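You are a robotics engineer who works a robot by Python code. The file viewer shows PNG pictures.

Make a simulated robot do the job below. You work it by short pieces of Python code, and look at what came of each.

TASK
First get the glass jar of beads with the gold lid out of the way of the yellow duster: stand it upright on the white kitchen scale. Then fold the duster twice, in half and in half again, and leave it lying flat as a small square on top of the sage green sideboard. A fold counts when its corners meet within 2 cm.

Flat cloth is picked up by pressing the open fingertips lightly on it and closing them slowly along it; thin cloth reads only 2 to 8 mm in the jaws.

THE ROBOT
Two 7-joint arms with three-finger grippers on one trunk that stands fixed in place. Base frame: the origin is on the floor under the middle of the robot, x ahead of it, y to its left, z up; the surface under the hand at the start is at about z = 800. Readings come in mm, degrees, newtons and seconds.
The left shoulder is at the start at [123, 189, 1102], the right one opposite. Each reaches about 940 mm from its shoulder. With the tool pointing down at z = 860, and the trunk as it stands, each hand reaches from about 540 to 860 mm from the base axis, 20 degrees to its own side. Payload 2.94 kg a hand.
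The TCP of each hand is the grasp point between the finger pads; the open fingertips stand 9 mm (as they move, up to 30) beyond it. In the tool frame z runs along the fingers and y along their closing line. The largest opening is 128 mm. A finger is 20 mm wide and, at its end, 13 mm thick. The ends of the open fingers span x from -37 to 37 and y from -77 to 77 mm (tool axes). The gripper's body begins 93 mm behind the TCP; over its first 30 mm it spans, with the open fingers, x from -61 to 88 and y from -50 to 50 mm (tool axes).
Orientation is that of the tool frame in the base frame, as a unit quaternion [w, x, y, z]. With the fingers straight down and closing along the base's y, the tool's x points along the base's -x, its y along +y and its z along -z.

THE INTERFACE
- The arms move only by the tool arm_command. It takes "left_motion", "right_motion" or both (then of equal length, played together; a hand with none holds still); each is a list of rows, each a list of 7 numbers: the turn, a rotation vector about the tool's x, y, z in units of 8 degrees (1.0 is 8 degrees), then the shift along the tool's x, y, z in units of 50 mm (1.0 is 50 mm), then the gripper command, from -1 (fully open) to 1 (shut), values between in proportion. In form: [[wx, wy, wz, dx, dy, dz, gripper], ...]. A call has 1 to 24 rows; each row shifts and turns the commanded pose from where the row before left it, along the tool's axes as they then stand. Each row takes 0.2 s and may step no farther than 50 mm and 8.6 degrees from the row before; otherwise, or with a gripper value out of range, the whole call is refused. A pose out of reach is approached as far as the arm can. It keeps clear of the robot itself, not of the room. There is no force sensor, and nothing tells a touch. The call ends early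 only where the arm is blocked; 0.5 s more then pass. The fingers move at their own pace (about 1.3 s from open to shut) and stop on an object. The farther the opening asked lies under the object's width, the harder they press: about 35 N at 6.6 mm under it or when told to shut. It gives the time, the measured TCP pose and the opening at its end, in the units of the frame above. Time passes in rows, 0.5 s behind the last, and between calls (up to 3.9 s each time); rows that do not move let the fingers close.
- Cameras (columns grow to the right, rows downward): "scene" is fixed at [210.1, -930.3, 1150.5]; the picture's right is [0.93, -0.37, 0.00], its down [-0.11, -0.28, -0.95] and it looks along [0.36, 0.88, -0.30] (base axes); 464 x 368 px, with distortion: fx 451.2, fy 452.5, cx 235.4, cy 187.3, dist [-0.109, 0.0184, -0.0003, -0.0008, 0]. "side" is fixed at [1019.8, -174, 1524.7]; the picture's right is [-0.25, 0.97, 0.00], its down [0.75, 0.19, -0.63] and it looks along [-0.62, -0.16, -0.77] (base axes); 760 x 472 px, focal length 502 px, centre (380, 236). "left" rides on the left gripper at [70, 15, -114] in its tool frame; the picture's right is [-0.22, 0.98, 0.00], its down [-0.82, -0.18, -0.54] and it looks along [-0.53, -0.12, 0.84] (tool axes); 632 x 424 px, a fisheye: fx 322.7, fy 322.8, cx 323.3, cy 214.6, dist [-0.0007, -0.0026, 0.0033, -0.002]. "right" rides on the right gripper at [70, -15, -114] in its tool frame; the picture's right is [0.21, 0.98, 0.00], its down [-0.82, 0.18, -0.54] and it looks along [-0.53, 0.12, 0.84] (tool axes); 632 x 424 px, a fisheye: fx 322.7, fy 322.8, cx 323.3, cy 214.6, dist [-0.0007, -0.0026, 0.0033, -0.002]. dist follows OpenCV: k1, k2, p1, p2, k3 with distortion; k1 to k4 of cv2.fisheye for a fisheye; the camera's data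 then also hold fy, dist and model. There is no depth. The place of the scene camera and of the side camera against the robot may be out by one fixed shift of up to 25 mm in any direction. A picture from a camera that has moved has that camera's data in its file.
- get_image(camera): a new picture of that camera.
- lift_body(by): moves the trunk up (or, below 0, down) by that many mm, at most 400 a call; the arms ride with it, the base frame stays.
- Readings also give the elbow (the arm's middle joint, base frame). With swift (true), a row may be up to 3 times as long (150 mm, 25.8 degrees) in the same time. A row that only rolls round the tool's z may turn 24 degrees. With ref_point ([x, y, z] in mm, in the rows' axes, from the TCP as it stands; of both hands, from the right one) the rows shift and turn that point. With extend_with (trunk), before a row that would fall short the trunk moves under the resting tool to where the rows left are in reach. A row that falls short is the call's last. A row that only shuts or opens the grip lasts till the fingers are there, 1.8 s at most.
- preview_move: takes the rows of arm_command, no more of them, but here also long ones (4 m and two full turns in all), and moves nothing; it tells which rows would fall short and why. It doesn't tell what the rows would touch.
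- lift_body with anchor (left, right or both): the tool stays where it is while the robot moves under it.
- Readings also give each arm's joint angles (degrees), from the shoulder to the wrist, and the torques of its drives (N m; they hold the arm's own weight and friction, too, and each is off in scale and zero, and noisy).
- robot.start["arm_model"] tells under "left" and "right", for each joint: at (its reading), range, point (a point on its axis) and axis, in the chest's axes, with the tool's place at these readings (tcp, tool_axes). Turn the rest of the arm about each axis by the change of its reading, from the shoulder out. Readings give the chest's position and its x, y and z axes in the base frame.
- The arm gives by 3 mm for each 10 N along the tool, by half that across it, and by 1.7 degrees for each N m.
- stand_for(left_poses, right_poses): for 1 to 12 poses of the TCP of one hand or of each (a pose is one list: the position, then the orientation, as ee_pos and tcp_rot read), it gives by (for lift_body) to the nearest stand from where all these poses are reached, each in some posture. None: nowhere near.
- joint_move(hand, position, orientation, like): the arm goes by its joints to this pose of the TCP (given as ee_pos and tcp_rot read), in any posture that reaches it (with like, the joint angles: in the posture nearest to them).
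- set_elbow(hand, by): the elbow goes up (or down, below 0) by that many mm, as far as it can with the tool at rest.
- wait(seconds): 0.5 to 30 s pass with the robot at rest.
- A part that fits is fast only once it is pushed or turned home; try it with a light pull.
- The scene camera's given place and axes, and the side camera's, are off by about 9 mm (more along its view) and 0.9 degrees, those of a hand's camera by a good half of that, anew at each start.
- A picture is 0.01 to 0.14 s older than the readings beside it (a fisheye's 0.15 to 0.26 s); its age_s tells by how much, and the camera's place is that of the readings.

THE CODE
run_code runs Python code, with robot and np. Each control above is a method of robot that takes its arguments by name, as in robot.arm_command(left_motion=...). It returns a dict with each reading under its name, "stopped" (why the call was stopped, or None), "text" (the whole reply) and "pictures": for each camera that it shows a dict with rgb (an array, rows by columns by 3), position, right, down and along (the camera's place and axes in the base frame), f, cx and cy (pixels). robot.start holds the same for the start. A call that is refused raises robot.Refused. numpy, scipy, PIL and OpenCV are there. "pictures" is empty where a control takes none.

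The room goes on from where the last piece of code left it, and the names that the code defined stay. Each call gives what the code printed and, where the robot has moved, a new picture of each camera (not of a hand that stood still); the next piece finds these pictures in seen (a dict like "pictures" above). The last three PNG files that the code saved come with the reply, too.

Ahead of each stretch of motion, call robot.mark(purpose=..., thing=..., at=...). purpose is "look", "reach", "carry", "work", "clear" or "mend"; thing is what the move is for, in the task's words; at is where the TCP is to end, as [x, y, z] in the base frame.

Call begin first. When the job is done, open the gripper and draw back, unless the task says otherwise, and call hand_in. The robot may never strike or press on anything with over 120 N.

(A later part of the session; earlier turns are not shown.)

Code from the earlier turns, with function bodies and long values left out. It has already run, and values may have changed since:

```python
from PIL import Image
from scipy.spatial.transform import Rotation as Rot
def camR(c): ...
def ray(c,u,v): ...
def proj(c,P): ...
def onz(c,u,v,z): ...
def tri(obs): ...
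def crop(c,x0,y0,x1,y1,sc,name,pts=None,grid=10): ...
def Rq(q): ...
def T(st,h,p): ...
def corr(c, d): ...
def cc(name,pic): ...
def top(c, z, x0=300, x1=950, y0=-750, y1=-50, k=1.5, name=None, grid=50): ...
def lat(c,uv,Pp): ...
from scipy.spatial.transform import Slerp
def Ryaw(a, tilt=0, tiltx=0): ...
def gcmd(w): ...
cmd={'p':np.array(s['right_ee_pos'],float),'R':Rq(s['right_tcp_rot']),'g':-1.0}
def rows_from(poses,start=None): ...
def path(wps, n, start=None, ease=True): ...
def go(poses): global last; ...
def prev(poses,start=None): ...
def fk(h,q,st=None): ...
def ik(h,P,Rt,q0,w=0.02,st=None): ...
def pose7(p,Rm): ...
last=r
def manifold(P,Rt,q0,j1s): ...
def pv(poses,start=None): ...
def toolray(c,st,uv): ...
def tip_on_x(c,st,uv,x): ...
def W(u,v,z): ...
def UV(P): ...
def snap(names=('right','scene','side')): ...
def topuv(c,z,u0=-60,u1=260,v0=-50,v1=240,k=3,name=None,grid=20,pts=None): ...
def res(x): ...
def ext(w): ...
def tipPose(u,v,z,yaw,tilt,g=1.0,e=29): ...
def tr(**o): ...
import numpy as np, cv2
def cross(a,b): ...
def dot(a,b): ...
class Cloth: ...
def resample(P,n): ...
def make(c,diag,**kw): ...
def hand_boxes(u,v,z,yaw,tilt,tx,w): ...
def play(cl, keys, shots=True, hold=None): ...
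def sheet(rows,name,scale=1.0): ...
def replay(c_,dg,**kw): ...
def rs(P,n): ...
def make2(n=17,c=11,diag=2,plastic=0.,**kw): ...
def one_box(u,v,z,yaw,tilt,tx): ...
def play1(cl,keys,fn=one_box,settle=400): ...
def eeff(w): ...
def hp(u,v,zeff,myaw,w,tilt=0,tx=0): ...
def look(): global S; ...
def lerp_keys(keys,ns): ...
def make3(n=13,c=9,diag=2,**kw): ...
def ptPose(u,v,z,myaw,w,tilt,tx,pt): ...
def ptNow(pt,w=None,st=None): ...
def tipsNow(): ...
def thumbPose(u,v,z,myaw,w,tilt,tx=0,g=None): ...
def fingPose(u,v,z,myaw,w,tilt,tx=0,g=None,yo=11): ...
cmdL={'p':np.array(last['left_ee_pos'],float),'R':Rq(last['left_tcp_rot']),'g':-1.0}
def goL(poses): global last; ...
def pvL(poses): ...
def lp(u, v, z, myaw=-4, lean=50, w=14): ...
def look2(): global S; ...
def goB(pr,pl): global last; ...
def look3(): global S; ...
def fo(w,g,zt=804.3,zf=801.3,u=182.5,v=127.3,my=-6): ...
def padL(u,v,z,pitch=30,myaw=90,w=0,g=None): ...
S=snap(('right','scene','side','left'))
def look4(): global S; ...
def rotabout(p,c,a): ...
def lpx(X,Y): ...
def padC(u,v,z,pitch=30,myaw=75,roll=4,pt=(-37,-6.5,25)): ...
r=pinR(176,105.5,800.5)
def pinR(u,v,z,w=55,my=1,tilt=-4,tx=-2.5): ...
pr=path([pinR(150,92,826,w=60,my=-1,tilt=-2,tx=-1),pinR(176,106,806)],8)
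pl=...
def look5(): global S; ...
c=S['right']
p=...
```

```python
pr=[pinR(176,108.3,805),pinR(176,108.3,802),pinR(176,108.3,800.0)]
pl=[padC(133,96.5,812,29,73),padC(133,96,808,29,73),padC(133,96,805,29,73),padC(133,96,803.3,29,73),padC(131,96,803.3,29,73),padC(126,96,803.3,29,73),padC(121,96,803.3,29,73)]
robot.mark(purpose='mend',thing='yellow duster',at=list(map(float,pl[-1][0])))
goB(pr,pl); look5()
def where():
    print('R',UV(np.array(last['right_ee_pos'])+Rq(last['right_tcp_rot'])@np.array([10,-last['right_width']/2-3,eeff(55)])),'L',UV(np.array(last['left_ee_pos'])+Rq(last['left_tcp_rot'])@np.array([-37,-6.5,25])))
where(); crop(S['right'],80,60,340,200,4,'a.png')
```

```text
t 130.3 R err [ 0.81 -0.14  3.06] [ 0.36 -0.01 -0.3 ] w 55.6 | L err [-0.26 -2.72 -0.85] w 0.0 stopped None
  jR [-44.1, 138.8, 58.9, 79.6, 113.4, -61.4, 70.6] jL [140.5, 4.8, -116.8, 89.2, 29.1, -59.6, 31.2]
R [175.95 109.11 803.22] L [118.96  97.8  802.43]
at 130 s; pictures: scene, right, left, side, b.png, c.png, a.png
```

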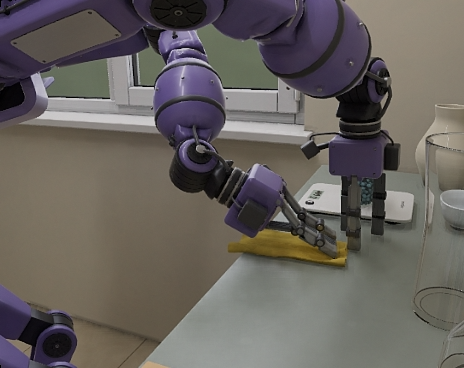

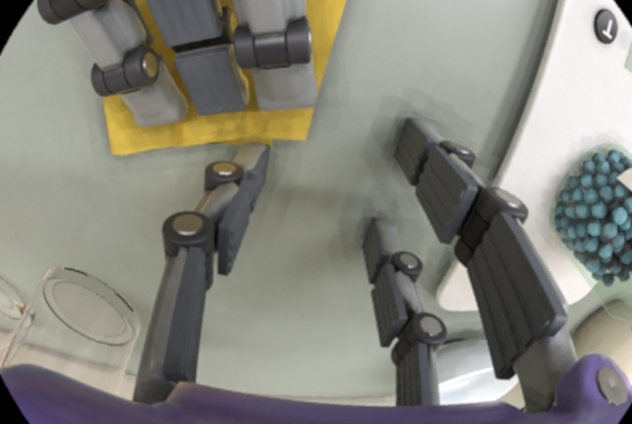

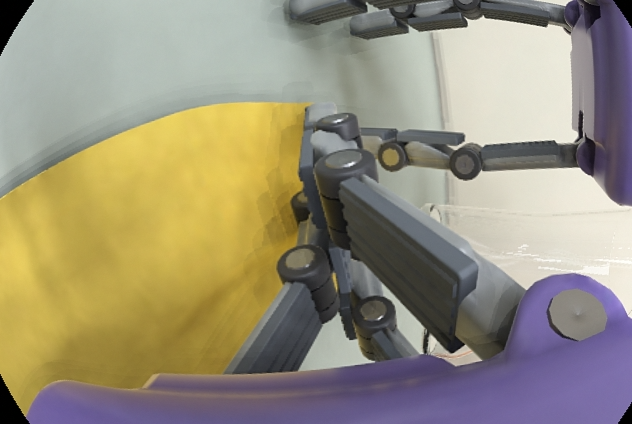

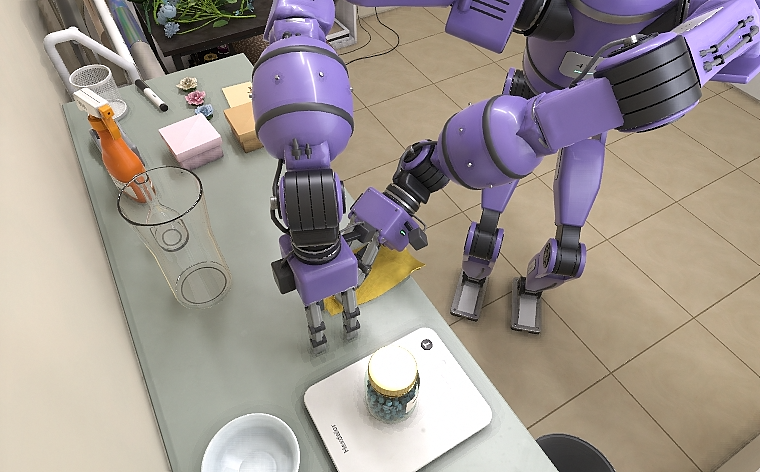

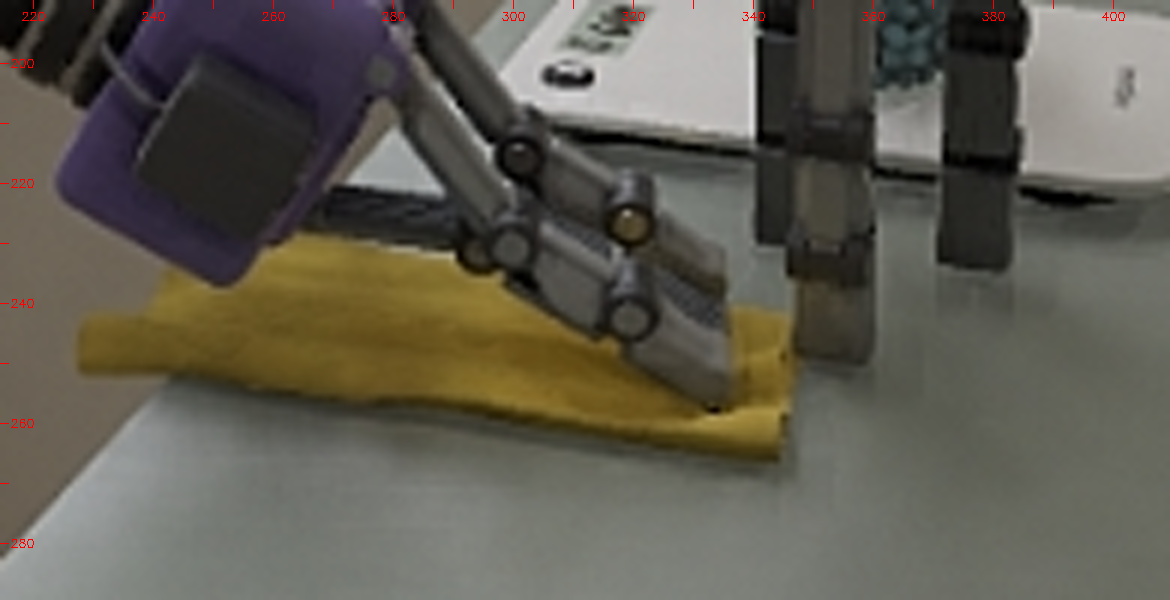

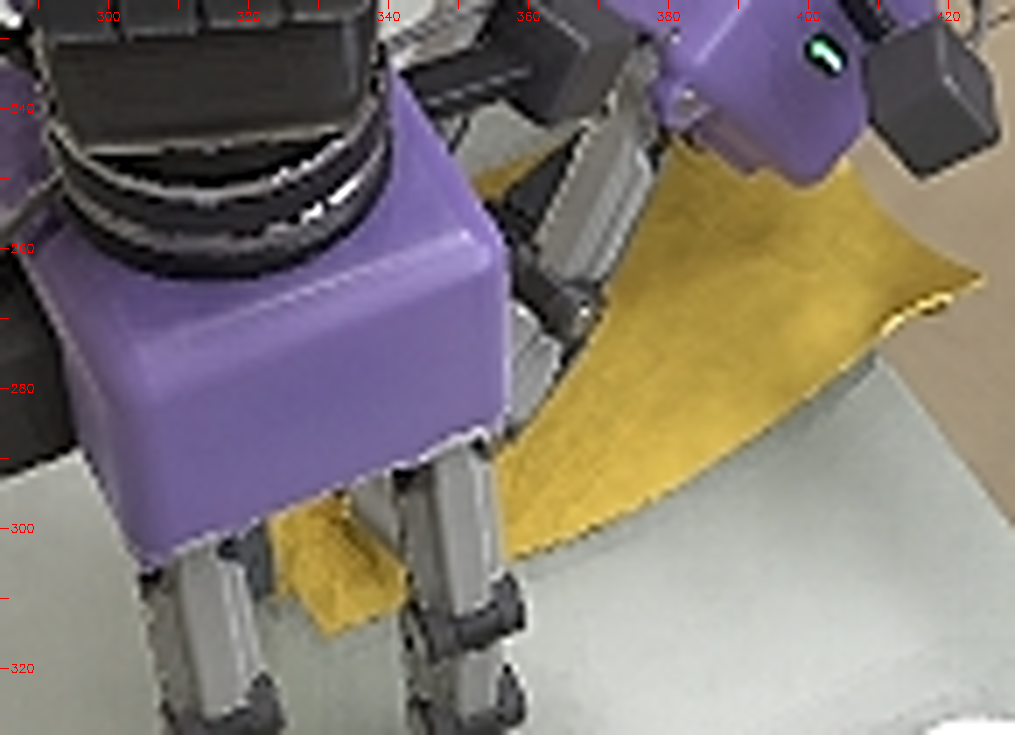

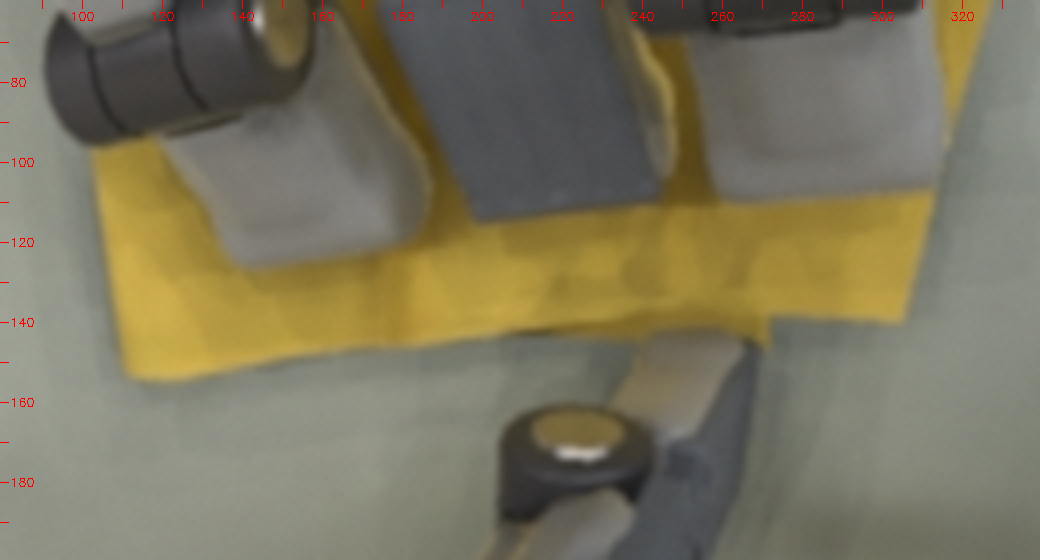

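```python
P0=np.array(last['left_ee_pos']); R0=Rq(last['left_tcp_rot'])
M=np.array([P0+R0@np.array(p) for p in [(-37,-6.5,25),(-37,6.5,27),(-17,6.5,27),(10,6.5,27),(37,6.5,27),(37,-6.5,25)]])
print([UV(m) for m in M])
crop(S['scene'],310,230,365,275,16,'a.png',pts=proj(S['scene'],M),grid=5)
crop(S['right'],80,60,340,200,4,'b.png',pts=proj(S['right'],M))
crop(S['left'],250,80,380,260,6,'c.png',pts=proj(S['left'],M))
```

```text
[array([118.96,  97.8 , 802.43]), array([120.48, 105.78, 812.78]), array([139.75, 100.56, 813.97]), array([165.77,  93.51, 815.57]), array([191.78,  86.47, 817.18]), array([190.26,  78.48, 806.84])]
at 130 s; pictures: a.png, b.png, c.png
```

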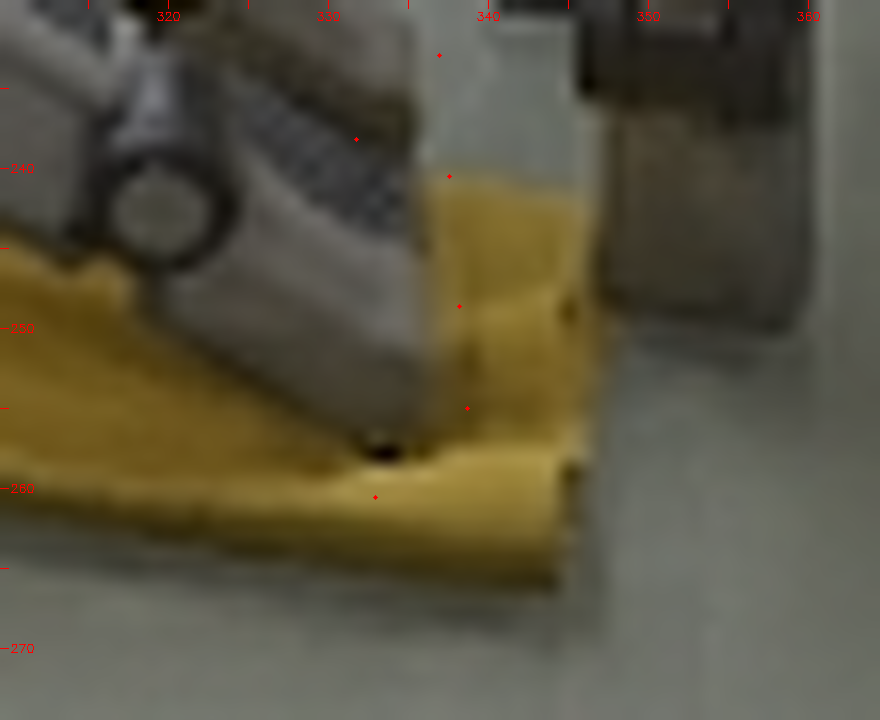

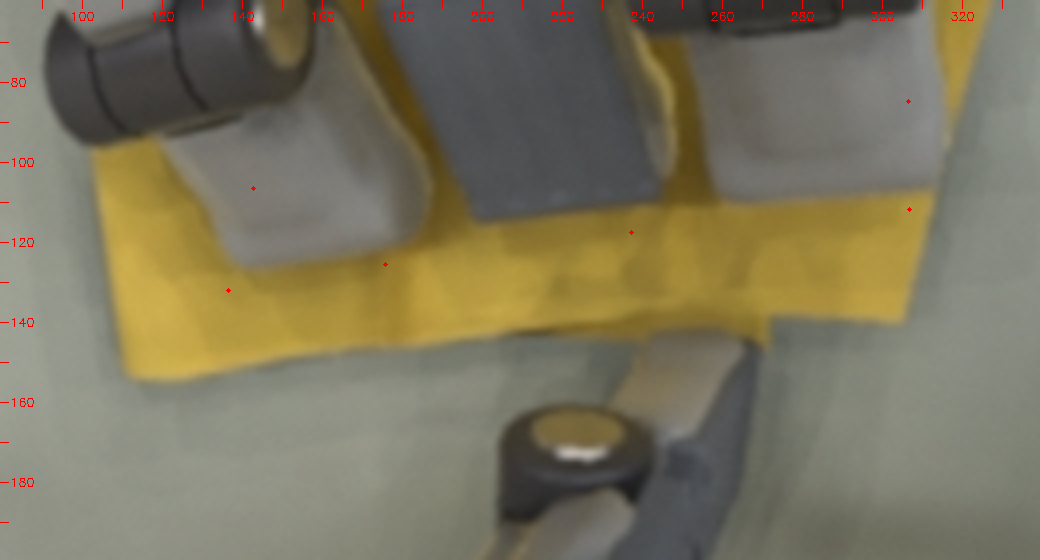

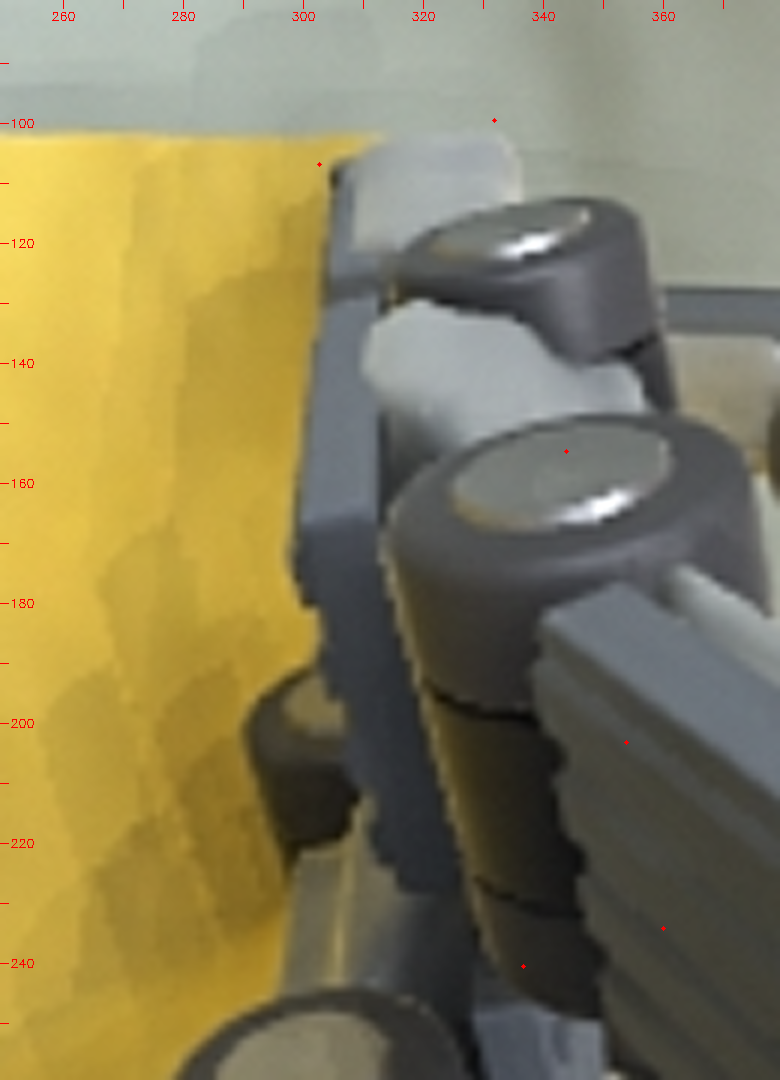

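```python
pr=[pinR(176,108,805),pinR(176,106.6,804.5),pinR(176,106.5,800.5)]
pl=[padC(126,96,806,29,73),padC(135,96,805,29,73),padC(136,96,802,29,73),padC(136,96,799.8,29,73),padC(134,96,799.8,29,73),padC(129,96,799.8,29,73),padC(124,96,799.8,29,73)]
robot.mark(purpose='mend',thing='yellow duster',at=list(map(float,pl[-1][0])))
goB(pr,pl); look5()
where(); crop(S['right'],80,60,340,200,4,'a.png')
```

```text
t 132.2 R err [-0.66 -0.16  1.96] [ 0.26  0.03 -0.29] w 55.6 | L err [ 2.24 -1.17  0.55] w 0.0 stopped None
  jR [-42.9, 138.1, 58.9, 80.7, 113.1, -62.0, 71.1] jL [141.4, 5.3, -117.2, 89.7, 29.2, -59.3, 31.7]
R [174.92 106.29 802.57] L [124.83  98.39 800.39]
at 132 s; pictures: scene, left, side, b.png, c.png, a.png
```

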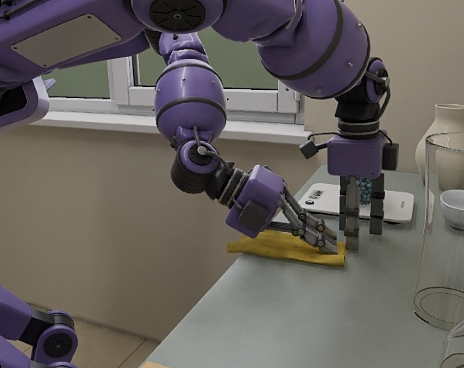

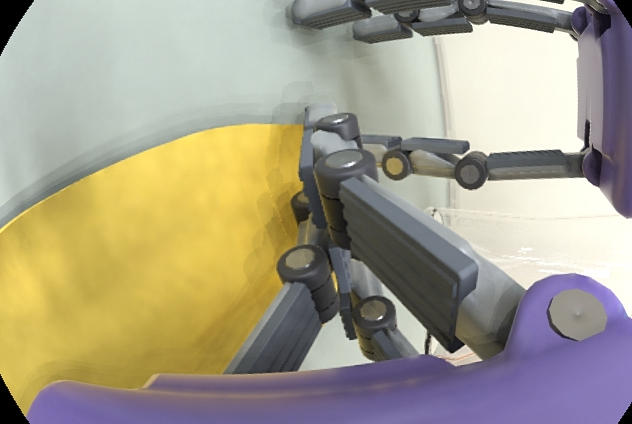

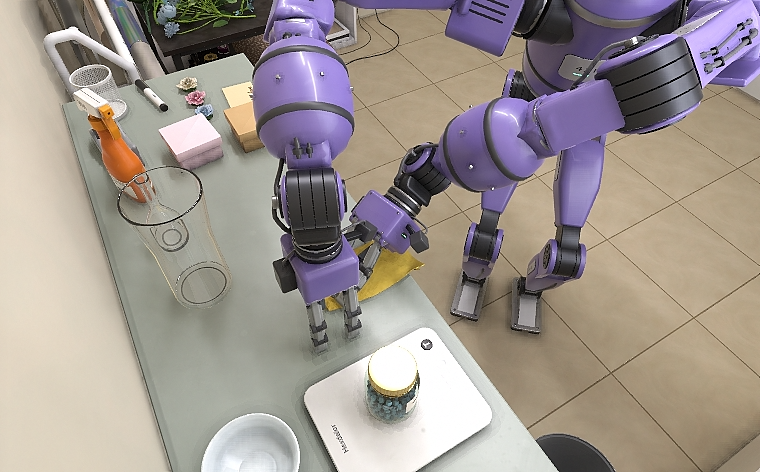

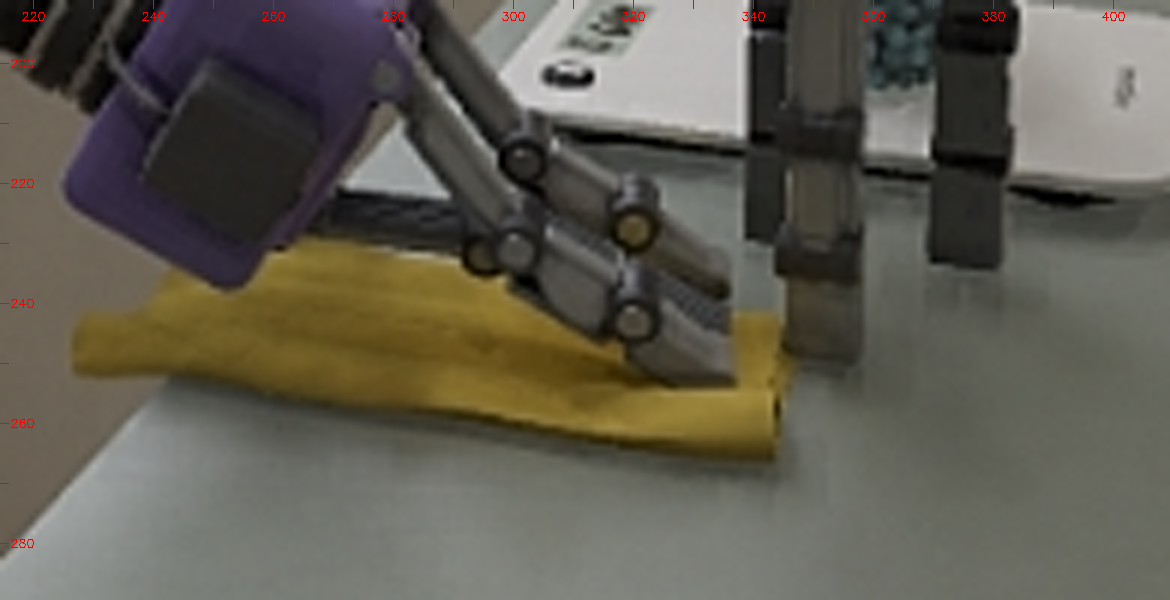

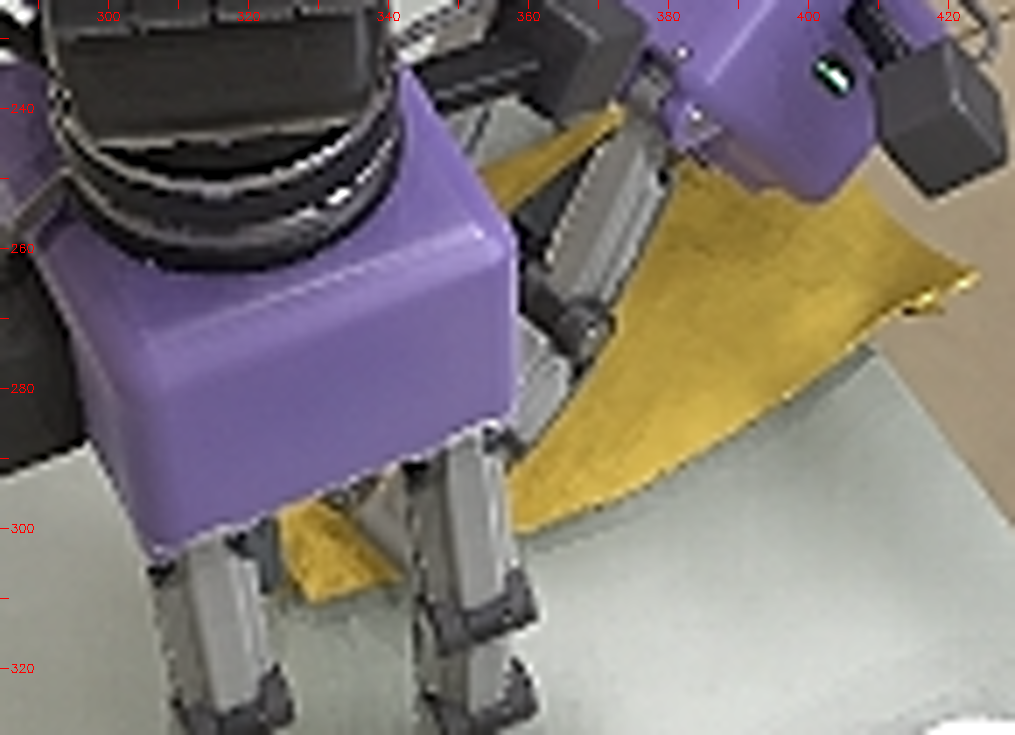

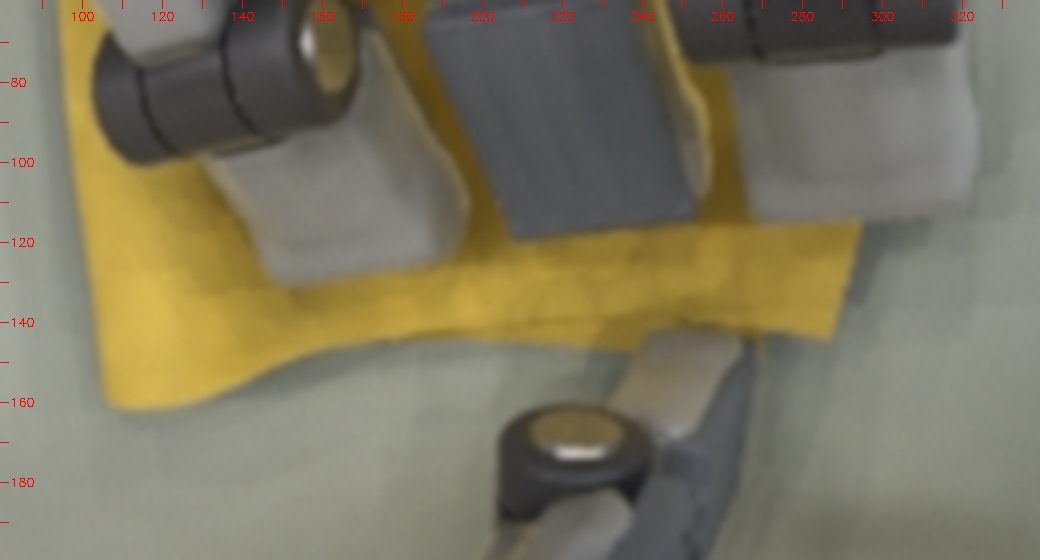

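```python
pl=[padC(120,95.7,799.8,29,73),padC(115.5,95.4,799.8,29,73),padC(112,95.2,799.8,29,73)]
robot.mark(purpose='mend',thing='yellow duster',at=list(map(float,pl[-1][0])))
goL(pl); look5()
where(); crop(S['right'],60,40,340,200,4,'a.png')
```

```text
t 133.0 L pos [577.0, -349.5, 819.6] err [ 1.76  0.13 -0.25] rot err [ 0.18 -0.08 -0.2 ] w 0.0 stopped None
  joints [141.4, 4.1, -116.5, 89.5, 29.8, -60.4, 31.5] tq [19.97, 10.07, 7.05, -2.36, -0.99, -0.7, 0.07] elbow [434.8, 5.0, 1157.8] chest [74.1, 0.7, 1096.0] R err [-0.76 -0.16  1.96]
R [174.83 106.04 802.65] L [113.31  96.28 799.63]
at 133 s; pictures: scene, left, side, b.png, c.png, a.png
```

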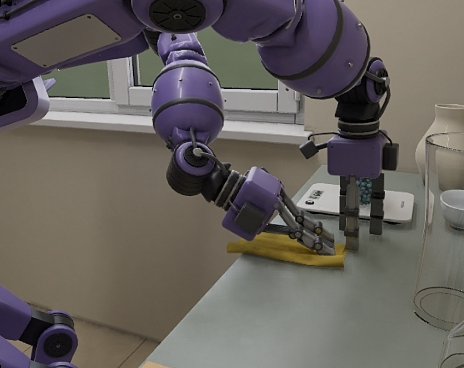

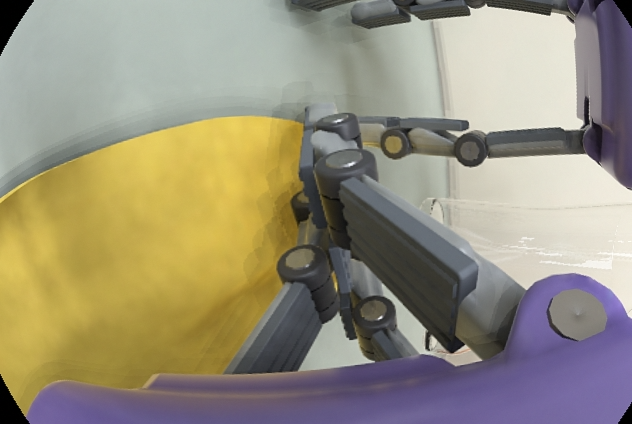

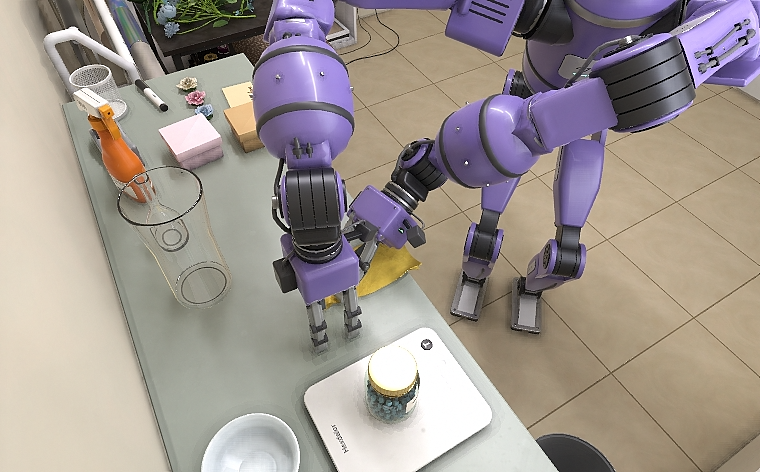

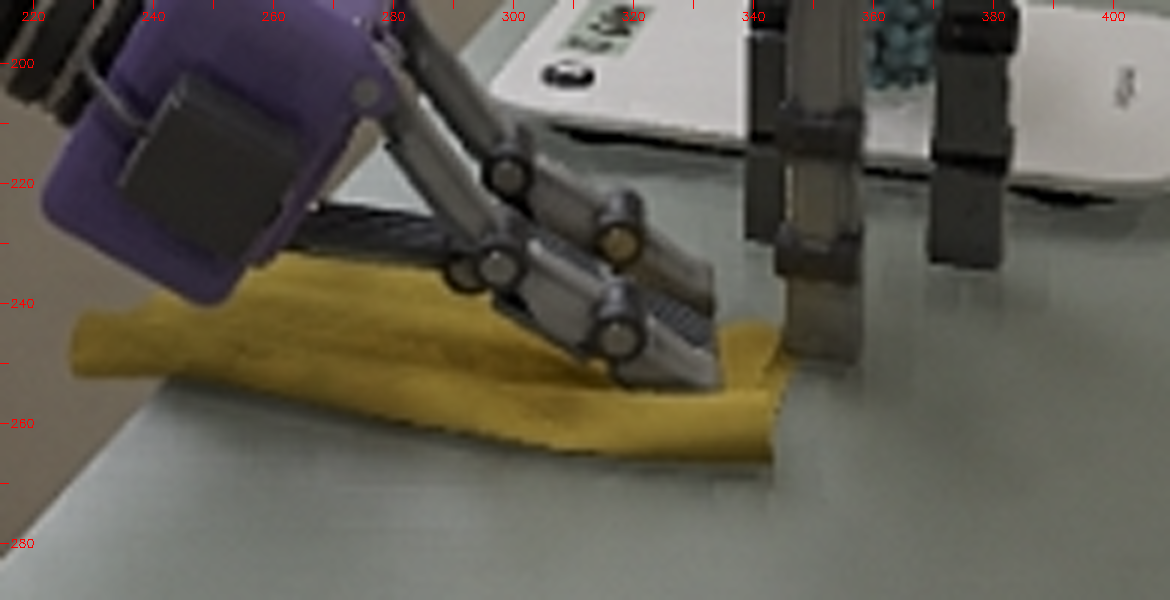

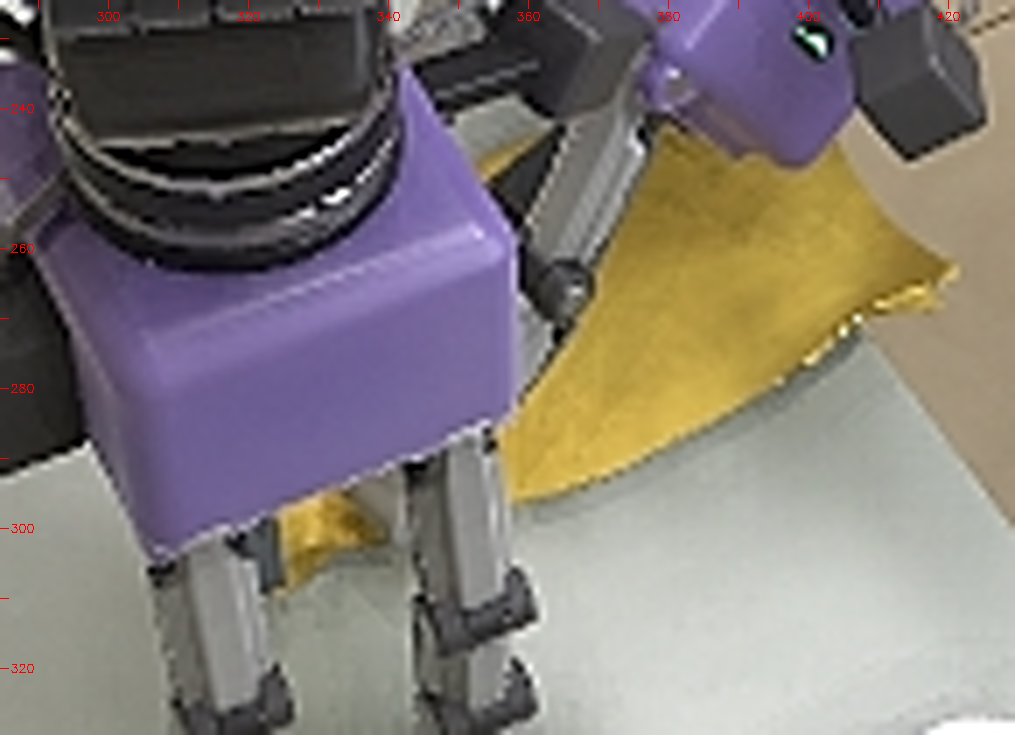

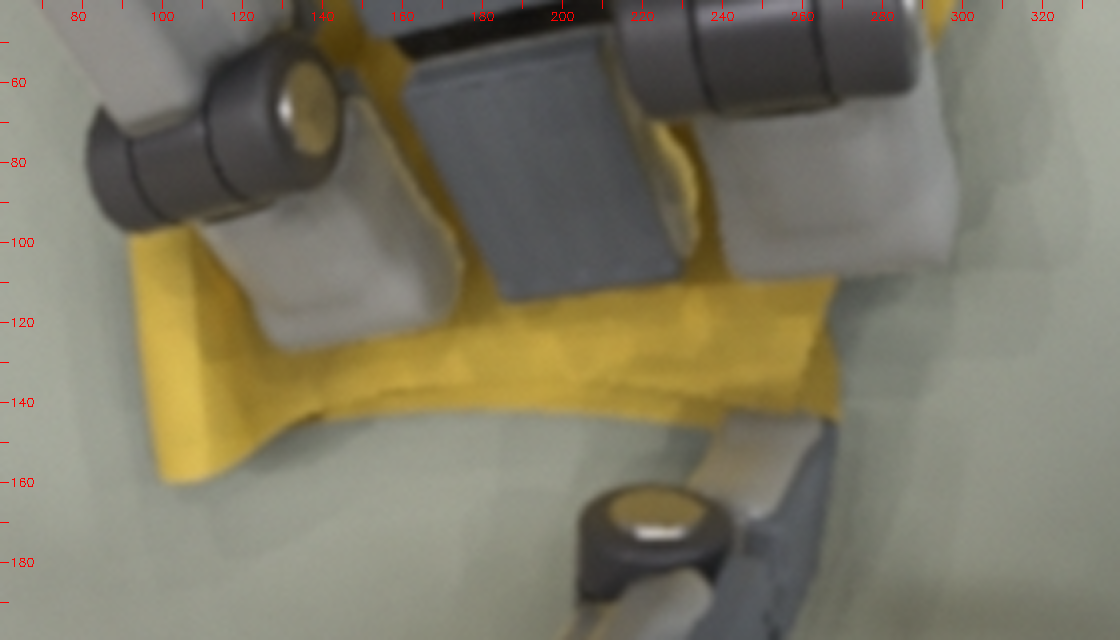

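```python
pl=path([padC(116,94,812,29,73),padC(120,70,826,29,76)],4,start=cmdL)
robot.mark(purpose='clear',thing='yellow duster',at=list(map(float,pl[-1][0])))
goL(pl); look5()
where(); crop(S['right'],60,40,340,200,4,'a.png')
```

```text
t 134.4 L pos [566.0, -327.1, 845.3] err [-0.01 -1.14 -0.75] rot err [ 0.13 -0.18  0.01] w 0.0 stopped None
  joints [143.7, 9.4, -116.2, 97.8, 27.0, -60.2, 32.4] tq [20.99, 12.47, 6.92, -2.75, -1.11, -1.39, 0.31] elbow [440.1, 31.4, 1190.6] chest [72.6, 0.4, 1099.4] R err [-0.56  0.04  1.76]
R [174.98 106.26 802.51] L [119.12  70.7  825.25]
at 137 s; pictures: scene, left, side, b.png, c.png, a.png
```

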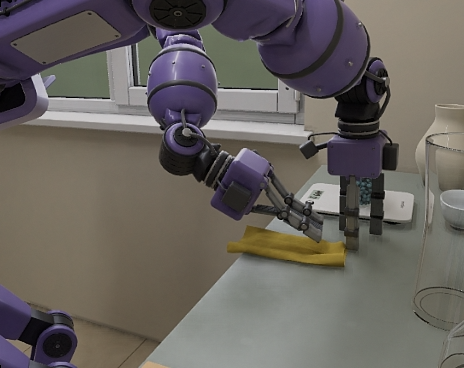

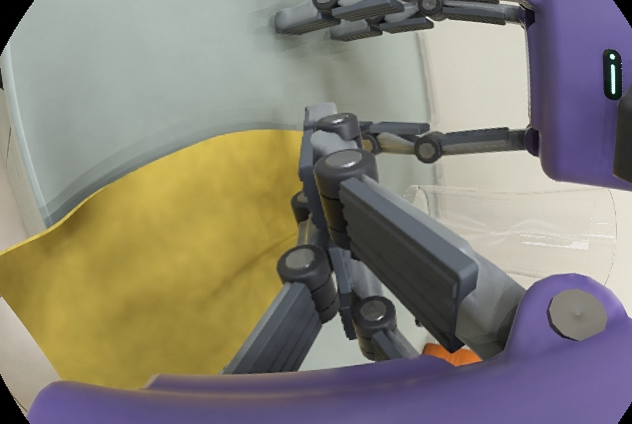

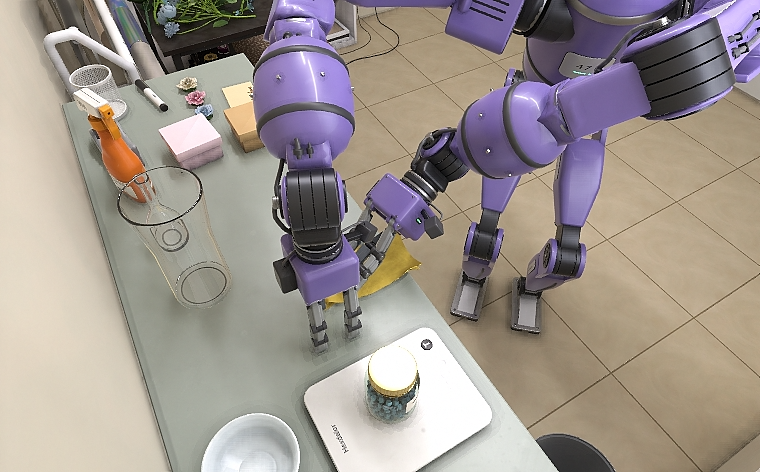

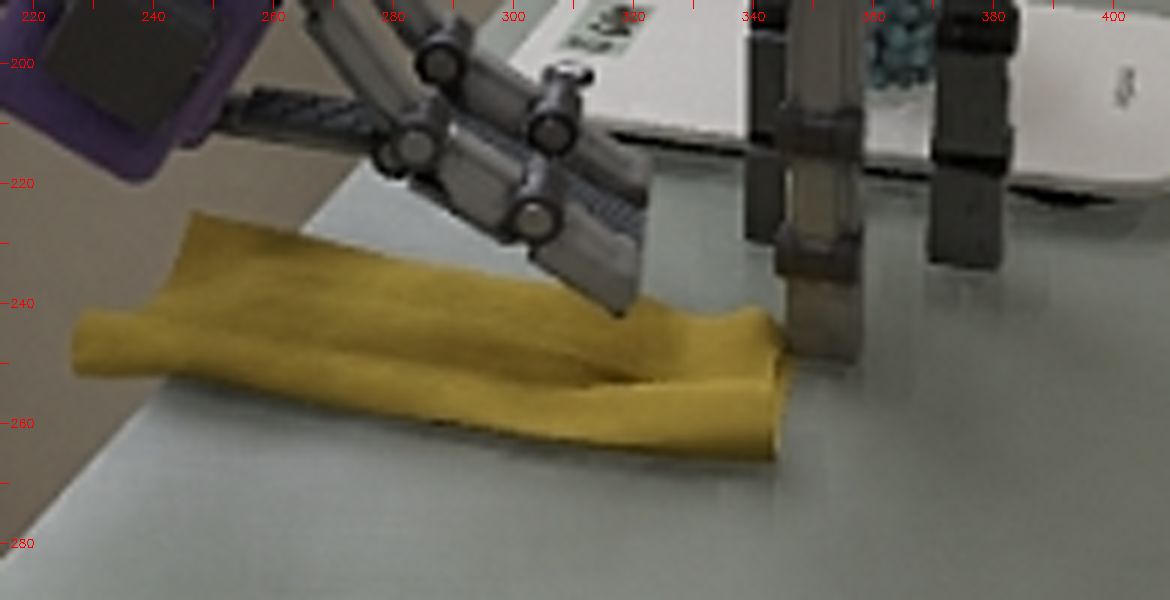

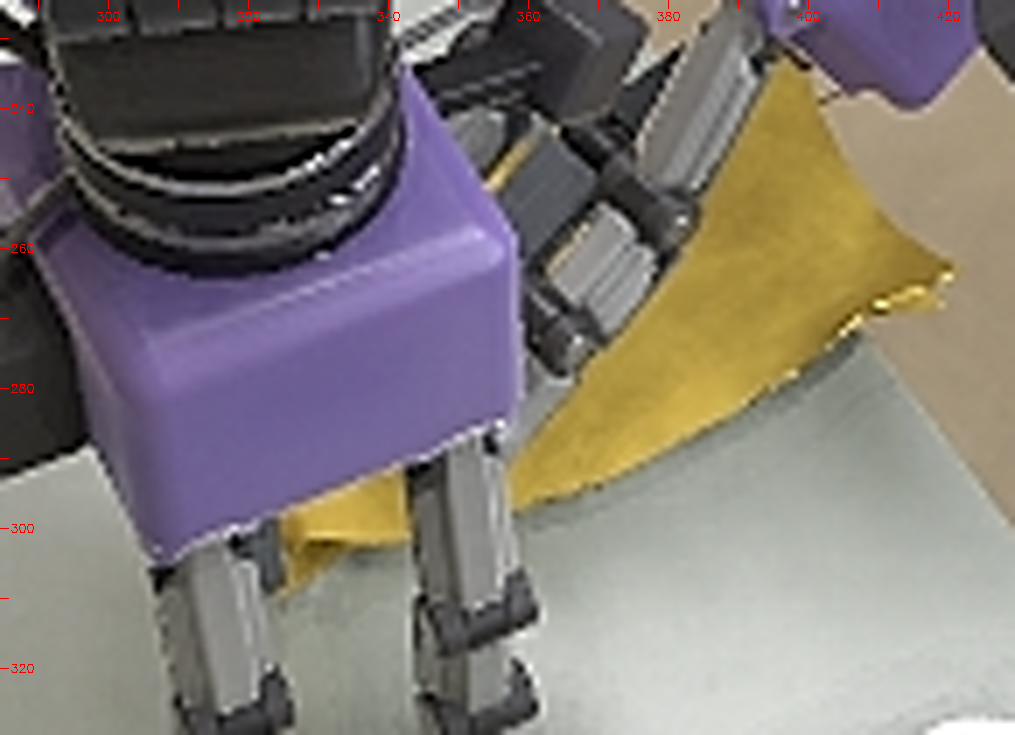

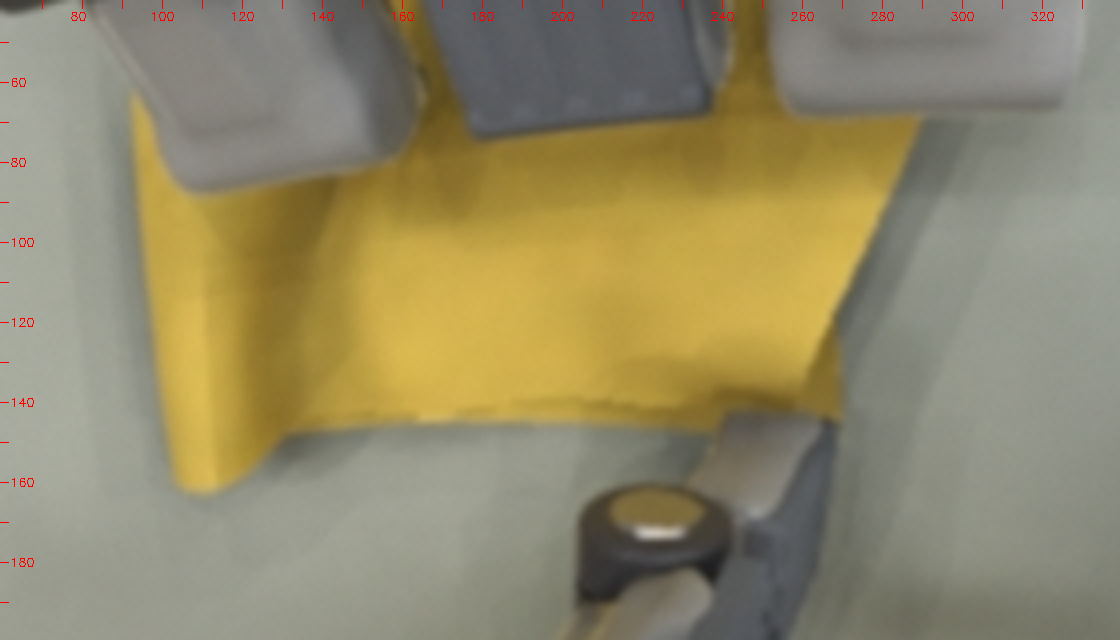

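```python
p0=cmd['p'].copy()
endR=hp(138,62,826,-93,72)
sl=Slerp([0,1],Rot.from_matrix([cmd['R'],endR[1]]))
pr=[(p0+[0,0,5],cmd['R'],cmd['g']),(p0+[0,0,14],cmd['R'],cmd['g'])]
st=dict(p=pr[-1][0],R=pr[-1][1],g=pr[-1][2])
mid=W(182,103,858)
pr+=path([(mid,sl(0.3).as_matrix(),gcmd(62)),endR],15,start=st)
pl=path([padL(148,-10,842,25,83),padL(138,-75,834,18,88),padL(135,-97,805,14),padL(135,-88,772,12),padL(135,-56,767,12)],17,start=cmdL)
for ps_,s in ((pr,None),(pl,cmdL)):
    rw=np.array(rows_from(ps_) if s is None else rows_from(ps_,s)); print(np.linalg.norm(rw[:,:3],axis=1).max()*8,np.linalg.norm(rw[:,3:6],axis=1).max()*50)
for a,b in zip(pr,pl): print(UV(a[0]+a[1]@np.array([27,45,28])),UV(a[0]+a[1]@np.array([70,-15,-114])),'|',UV(b[0]+27*b[1][:,2]))
print(pv(pr),pvL(pl))
```

```text
8.099452568598773 8.999999999999998
2.2879350938676355 19.156484290044496
[251.65  90.84 810.  ] [182.9   40.47 945.46] | [156.1   59.14 834.79]
[251.65  90.84 819.  ] [182.9   40.47 954.46] | [155.05  48.67 836.8 ]
[247.23  86.8  821.01] [176.06  40.46 956.66] | [153.71  36.13 838.71]
[241.    81.54 823.72] [166.97  40.81 959.64] | [152.08  21.9  840.28]
[233.1   75.34 826.76] [156.2   41.71 963.02] | [150.17   6.34 841.38]
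[223.78  68.35 829.44] [144.45  43.16 966.13] | [147.98 -10.16 842.01]
[213.49  60.65 830.77] [132.58  44.96 967.96] | [145.44 -27.88 841.92]
[202.28  52.44 830.54] [120.99  47.35 968.31] | [142.55 -46.35 840.24]
[190.14  44.76 830.24] [109.96  50.69 968.62] | [139.78 -63.54 837.2 ]
[177.47  37.96 829.86] [ 99.96  54.76 968.87] | [137.65 -77.6  832.84]
[164.7   32.22 829.35] [ 91.33  59.3  968.98] | [135.98 -90.79 820.68]
[152.29  27.63 828.68] [ 84.22  63.99 968.89] | [135.01 -97.   805.23]
[140.66  24.15 827.83] [ 78.67  68.51 968.56] | [135.   -94.55 787.04]
[130.19  21.68 826.84] [ 74.59  72.59 968.01] | [135.   -89.26 773.16]
[121.21  20.03 825.77] [ 71.76  76.04 967.3 ] | [135.   -80.72 769.38]
[113.97  19.03 824.73] [ 69.94  78.74 966.53] | [135.   -67.8  767.49]
[108.68  18.47 823.85] [ 68.88  80.64 965.85] | [135. -56. 767.]
every row is in reach every row is in reach
at 140 s; pictures: scene, side
```

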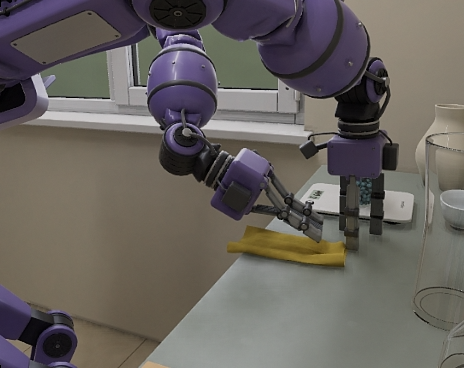

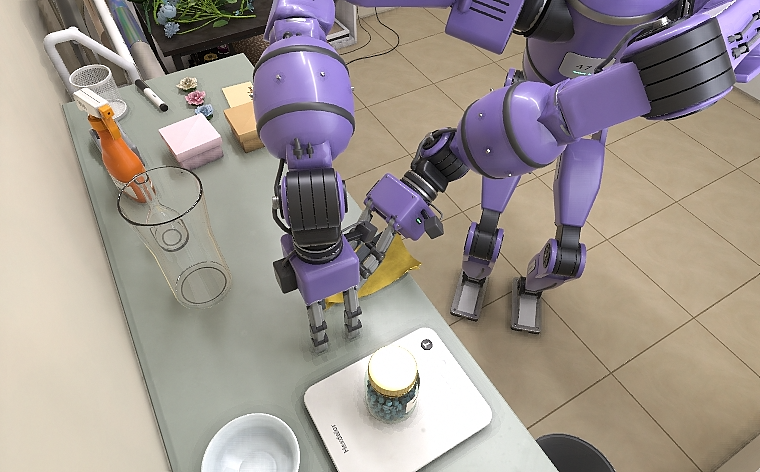

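```python
robot.mark(purpose='reach',thing='yellow duster',at=list(map(float,pr[-1][0])))
goB(pr,pl)
S=snap(('right','scene','side','left'))
topuv(S['side'],803,u0=60,u1=240,v0=-90,v1=140,k=4,name='a.png')
crop(S['scene'],195,190,390,290,6,'b.png')
Image.fromarray(cv2.resize(np.ascontiguousarray(S['right']['rgb'][0:300]),None,fx=2,fy=2,interpolation=cv2.INTER_CUBIC)).save('c.png')
```

```text
t 144.5 R err [-0.21 -0.77  0.55] [-0.06 -0.15  0.1 ] w 71.2 | L err [ 0.37 -1.84 -0.71] w 0.0 stopped None
  jR [-40.5, 126.5, 62.5, 97.3, 106.5, -69.4, -15.1] jL [126.9, 12.5, -129.5, 115.2, -17.4, -85.3, 46.6]
at 147 s; pictures: scene, right, left, side, a.png, b.png, c.png
```

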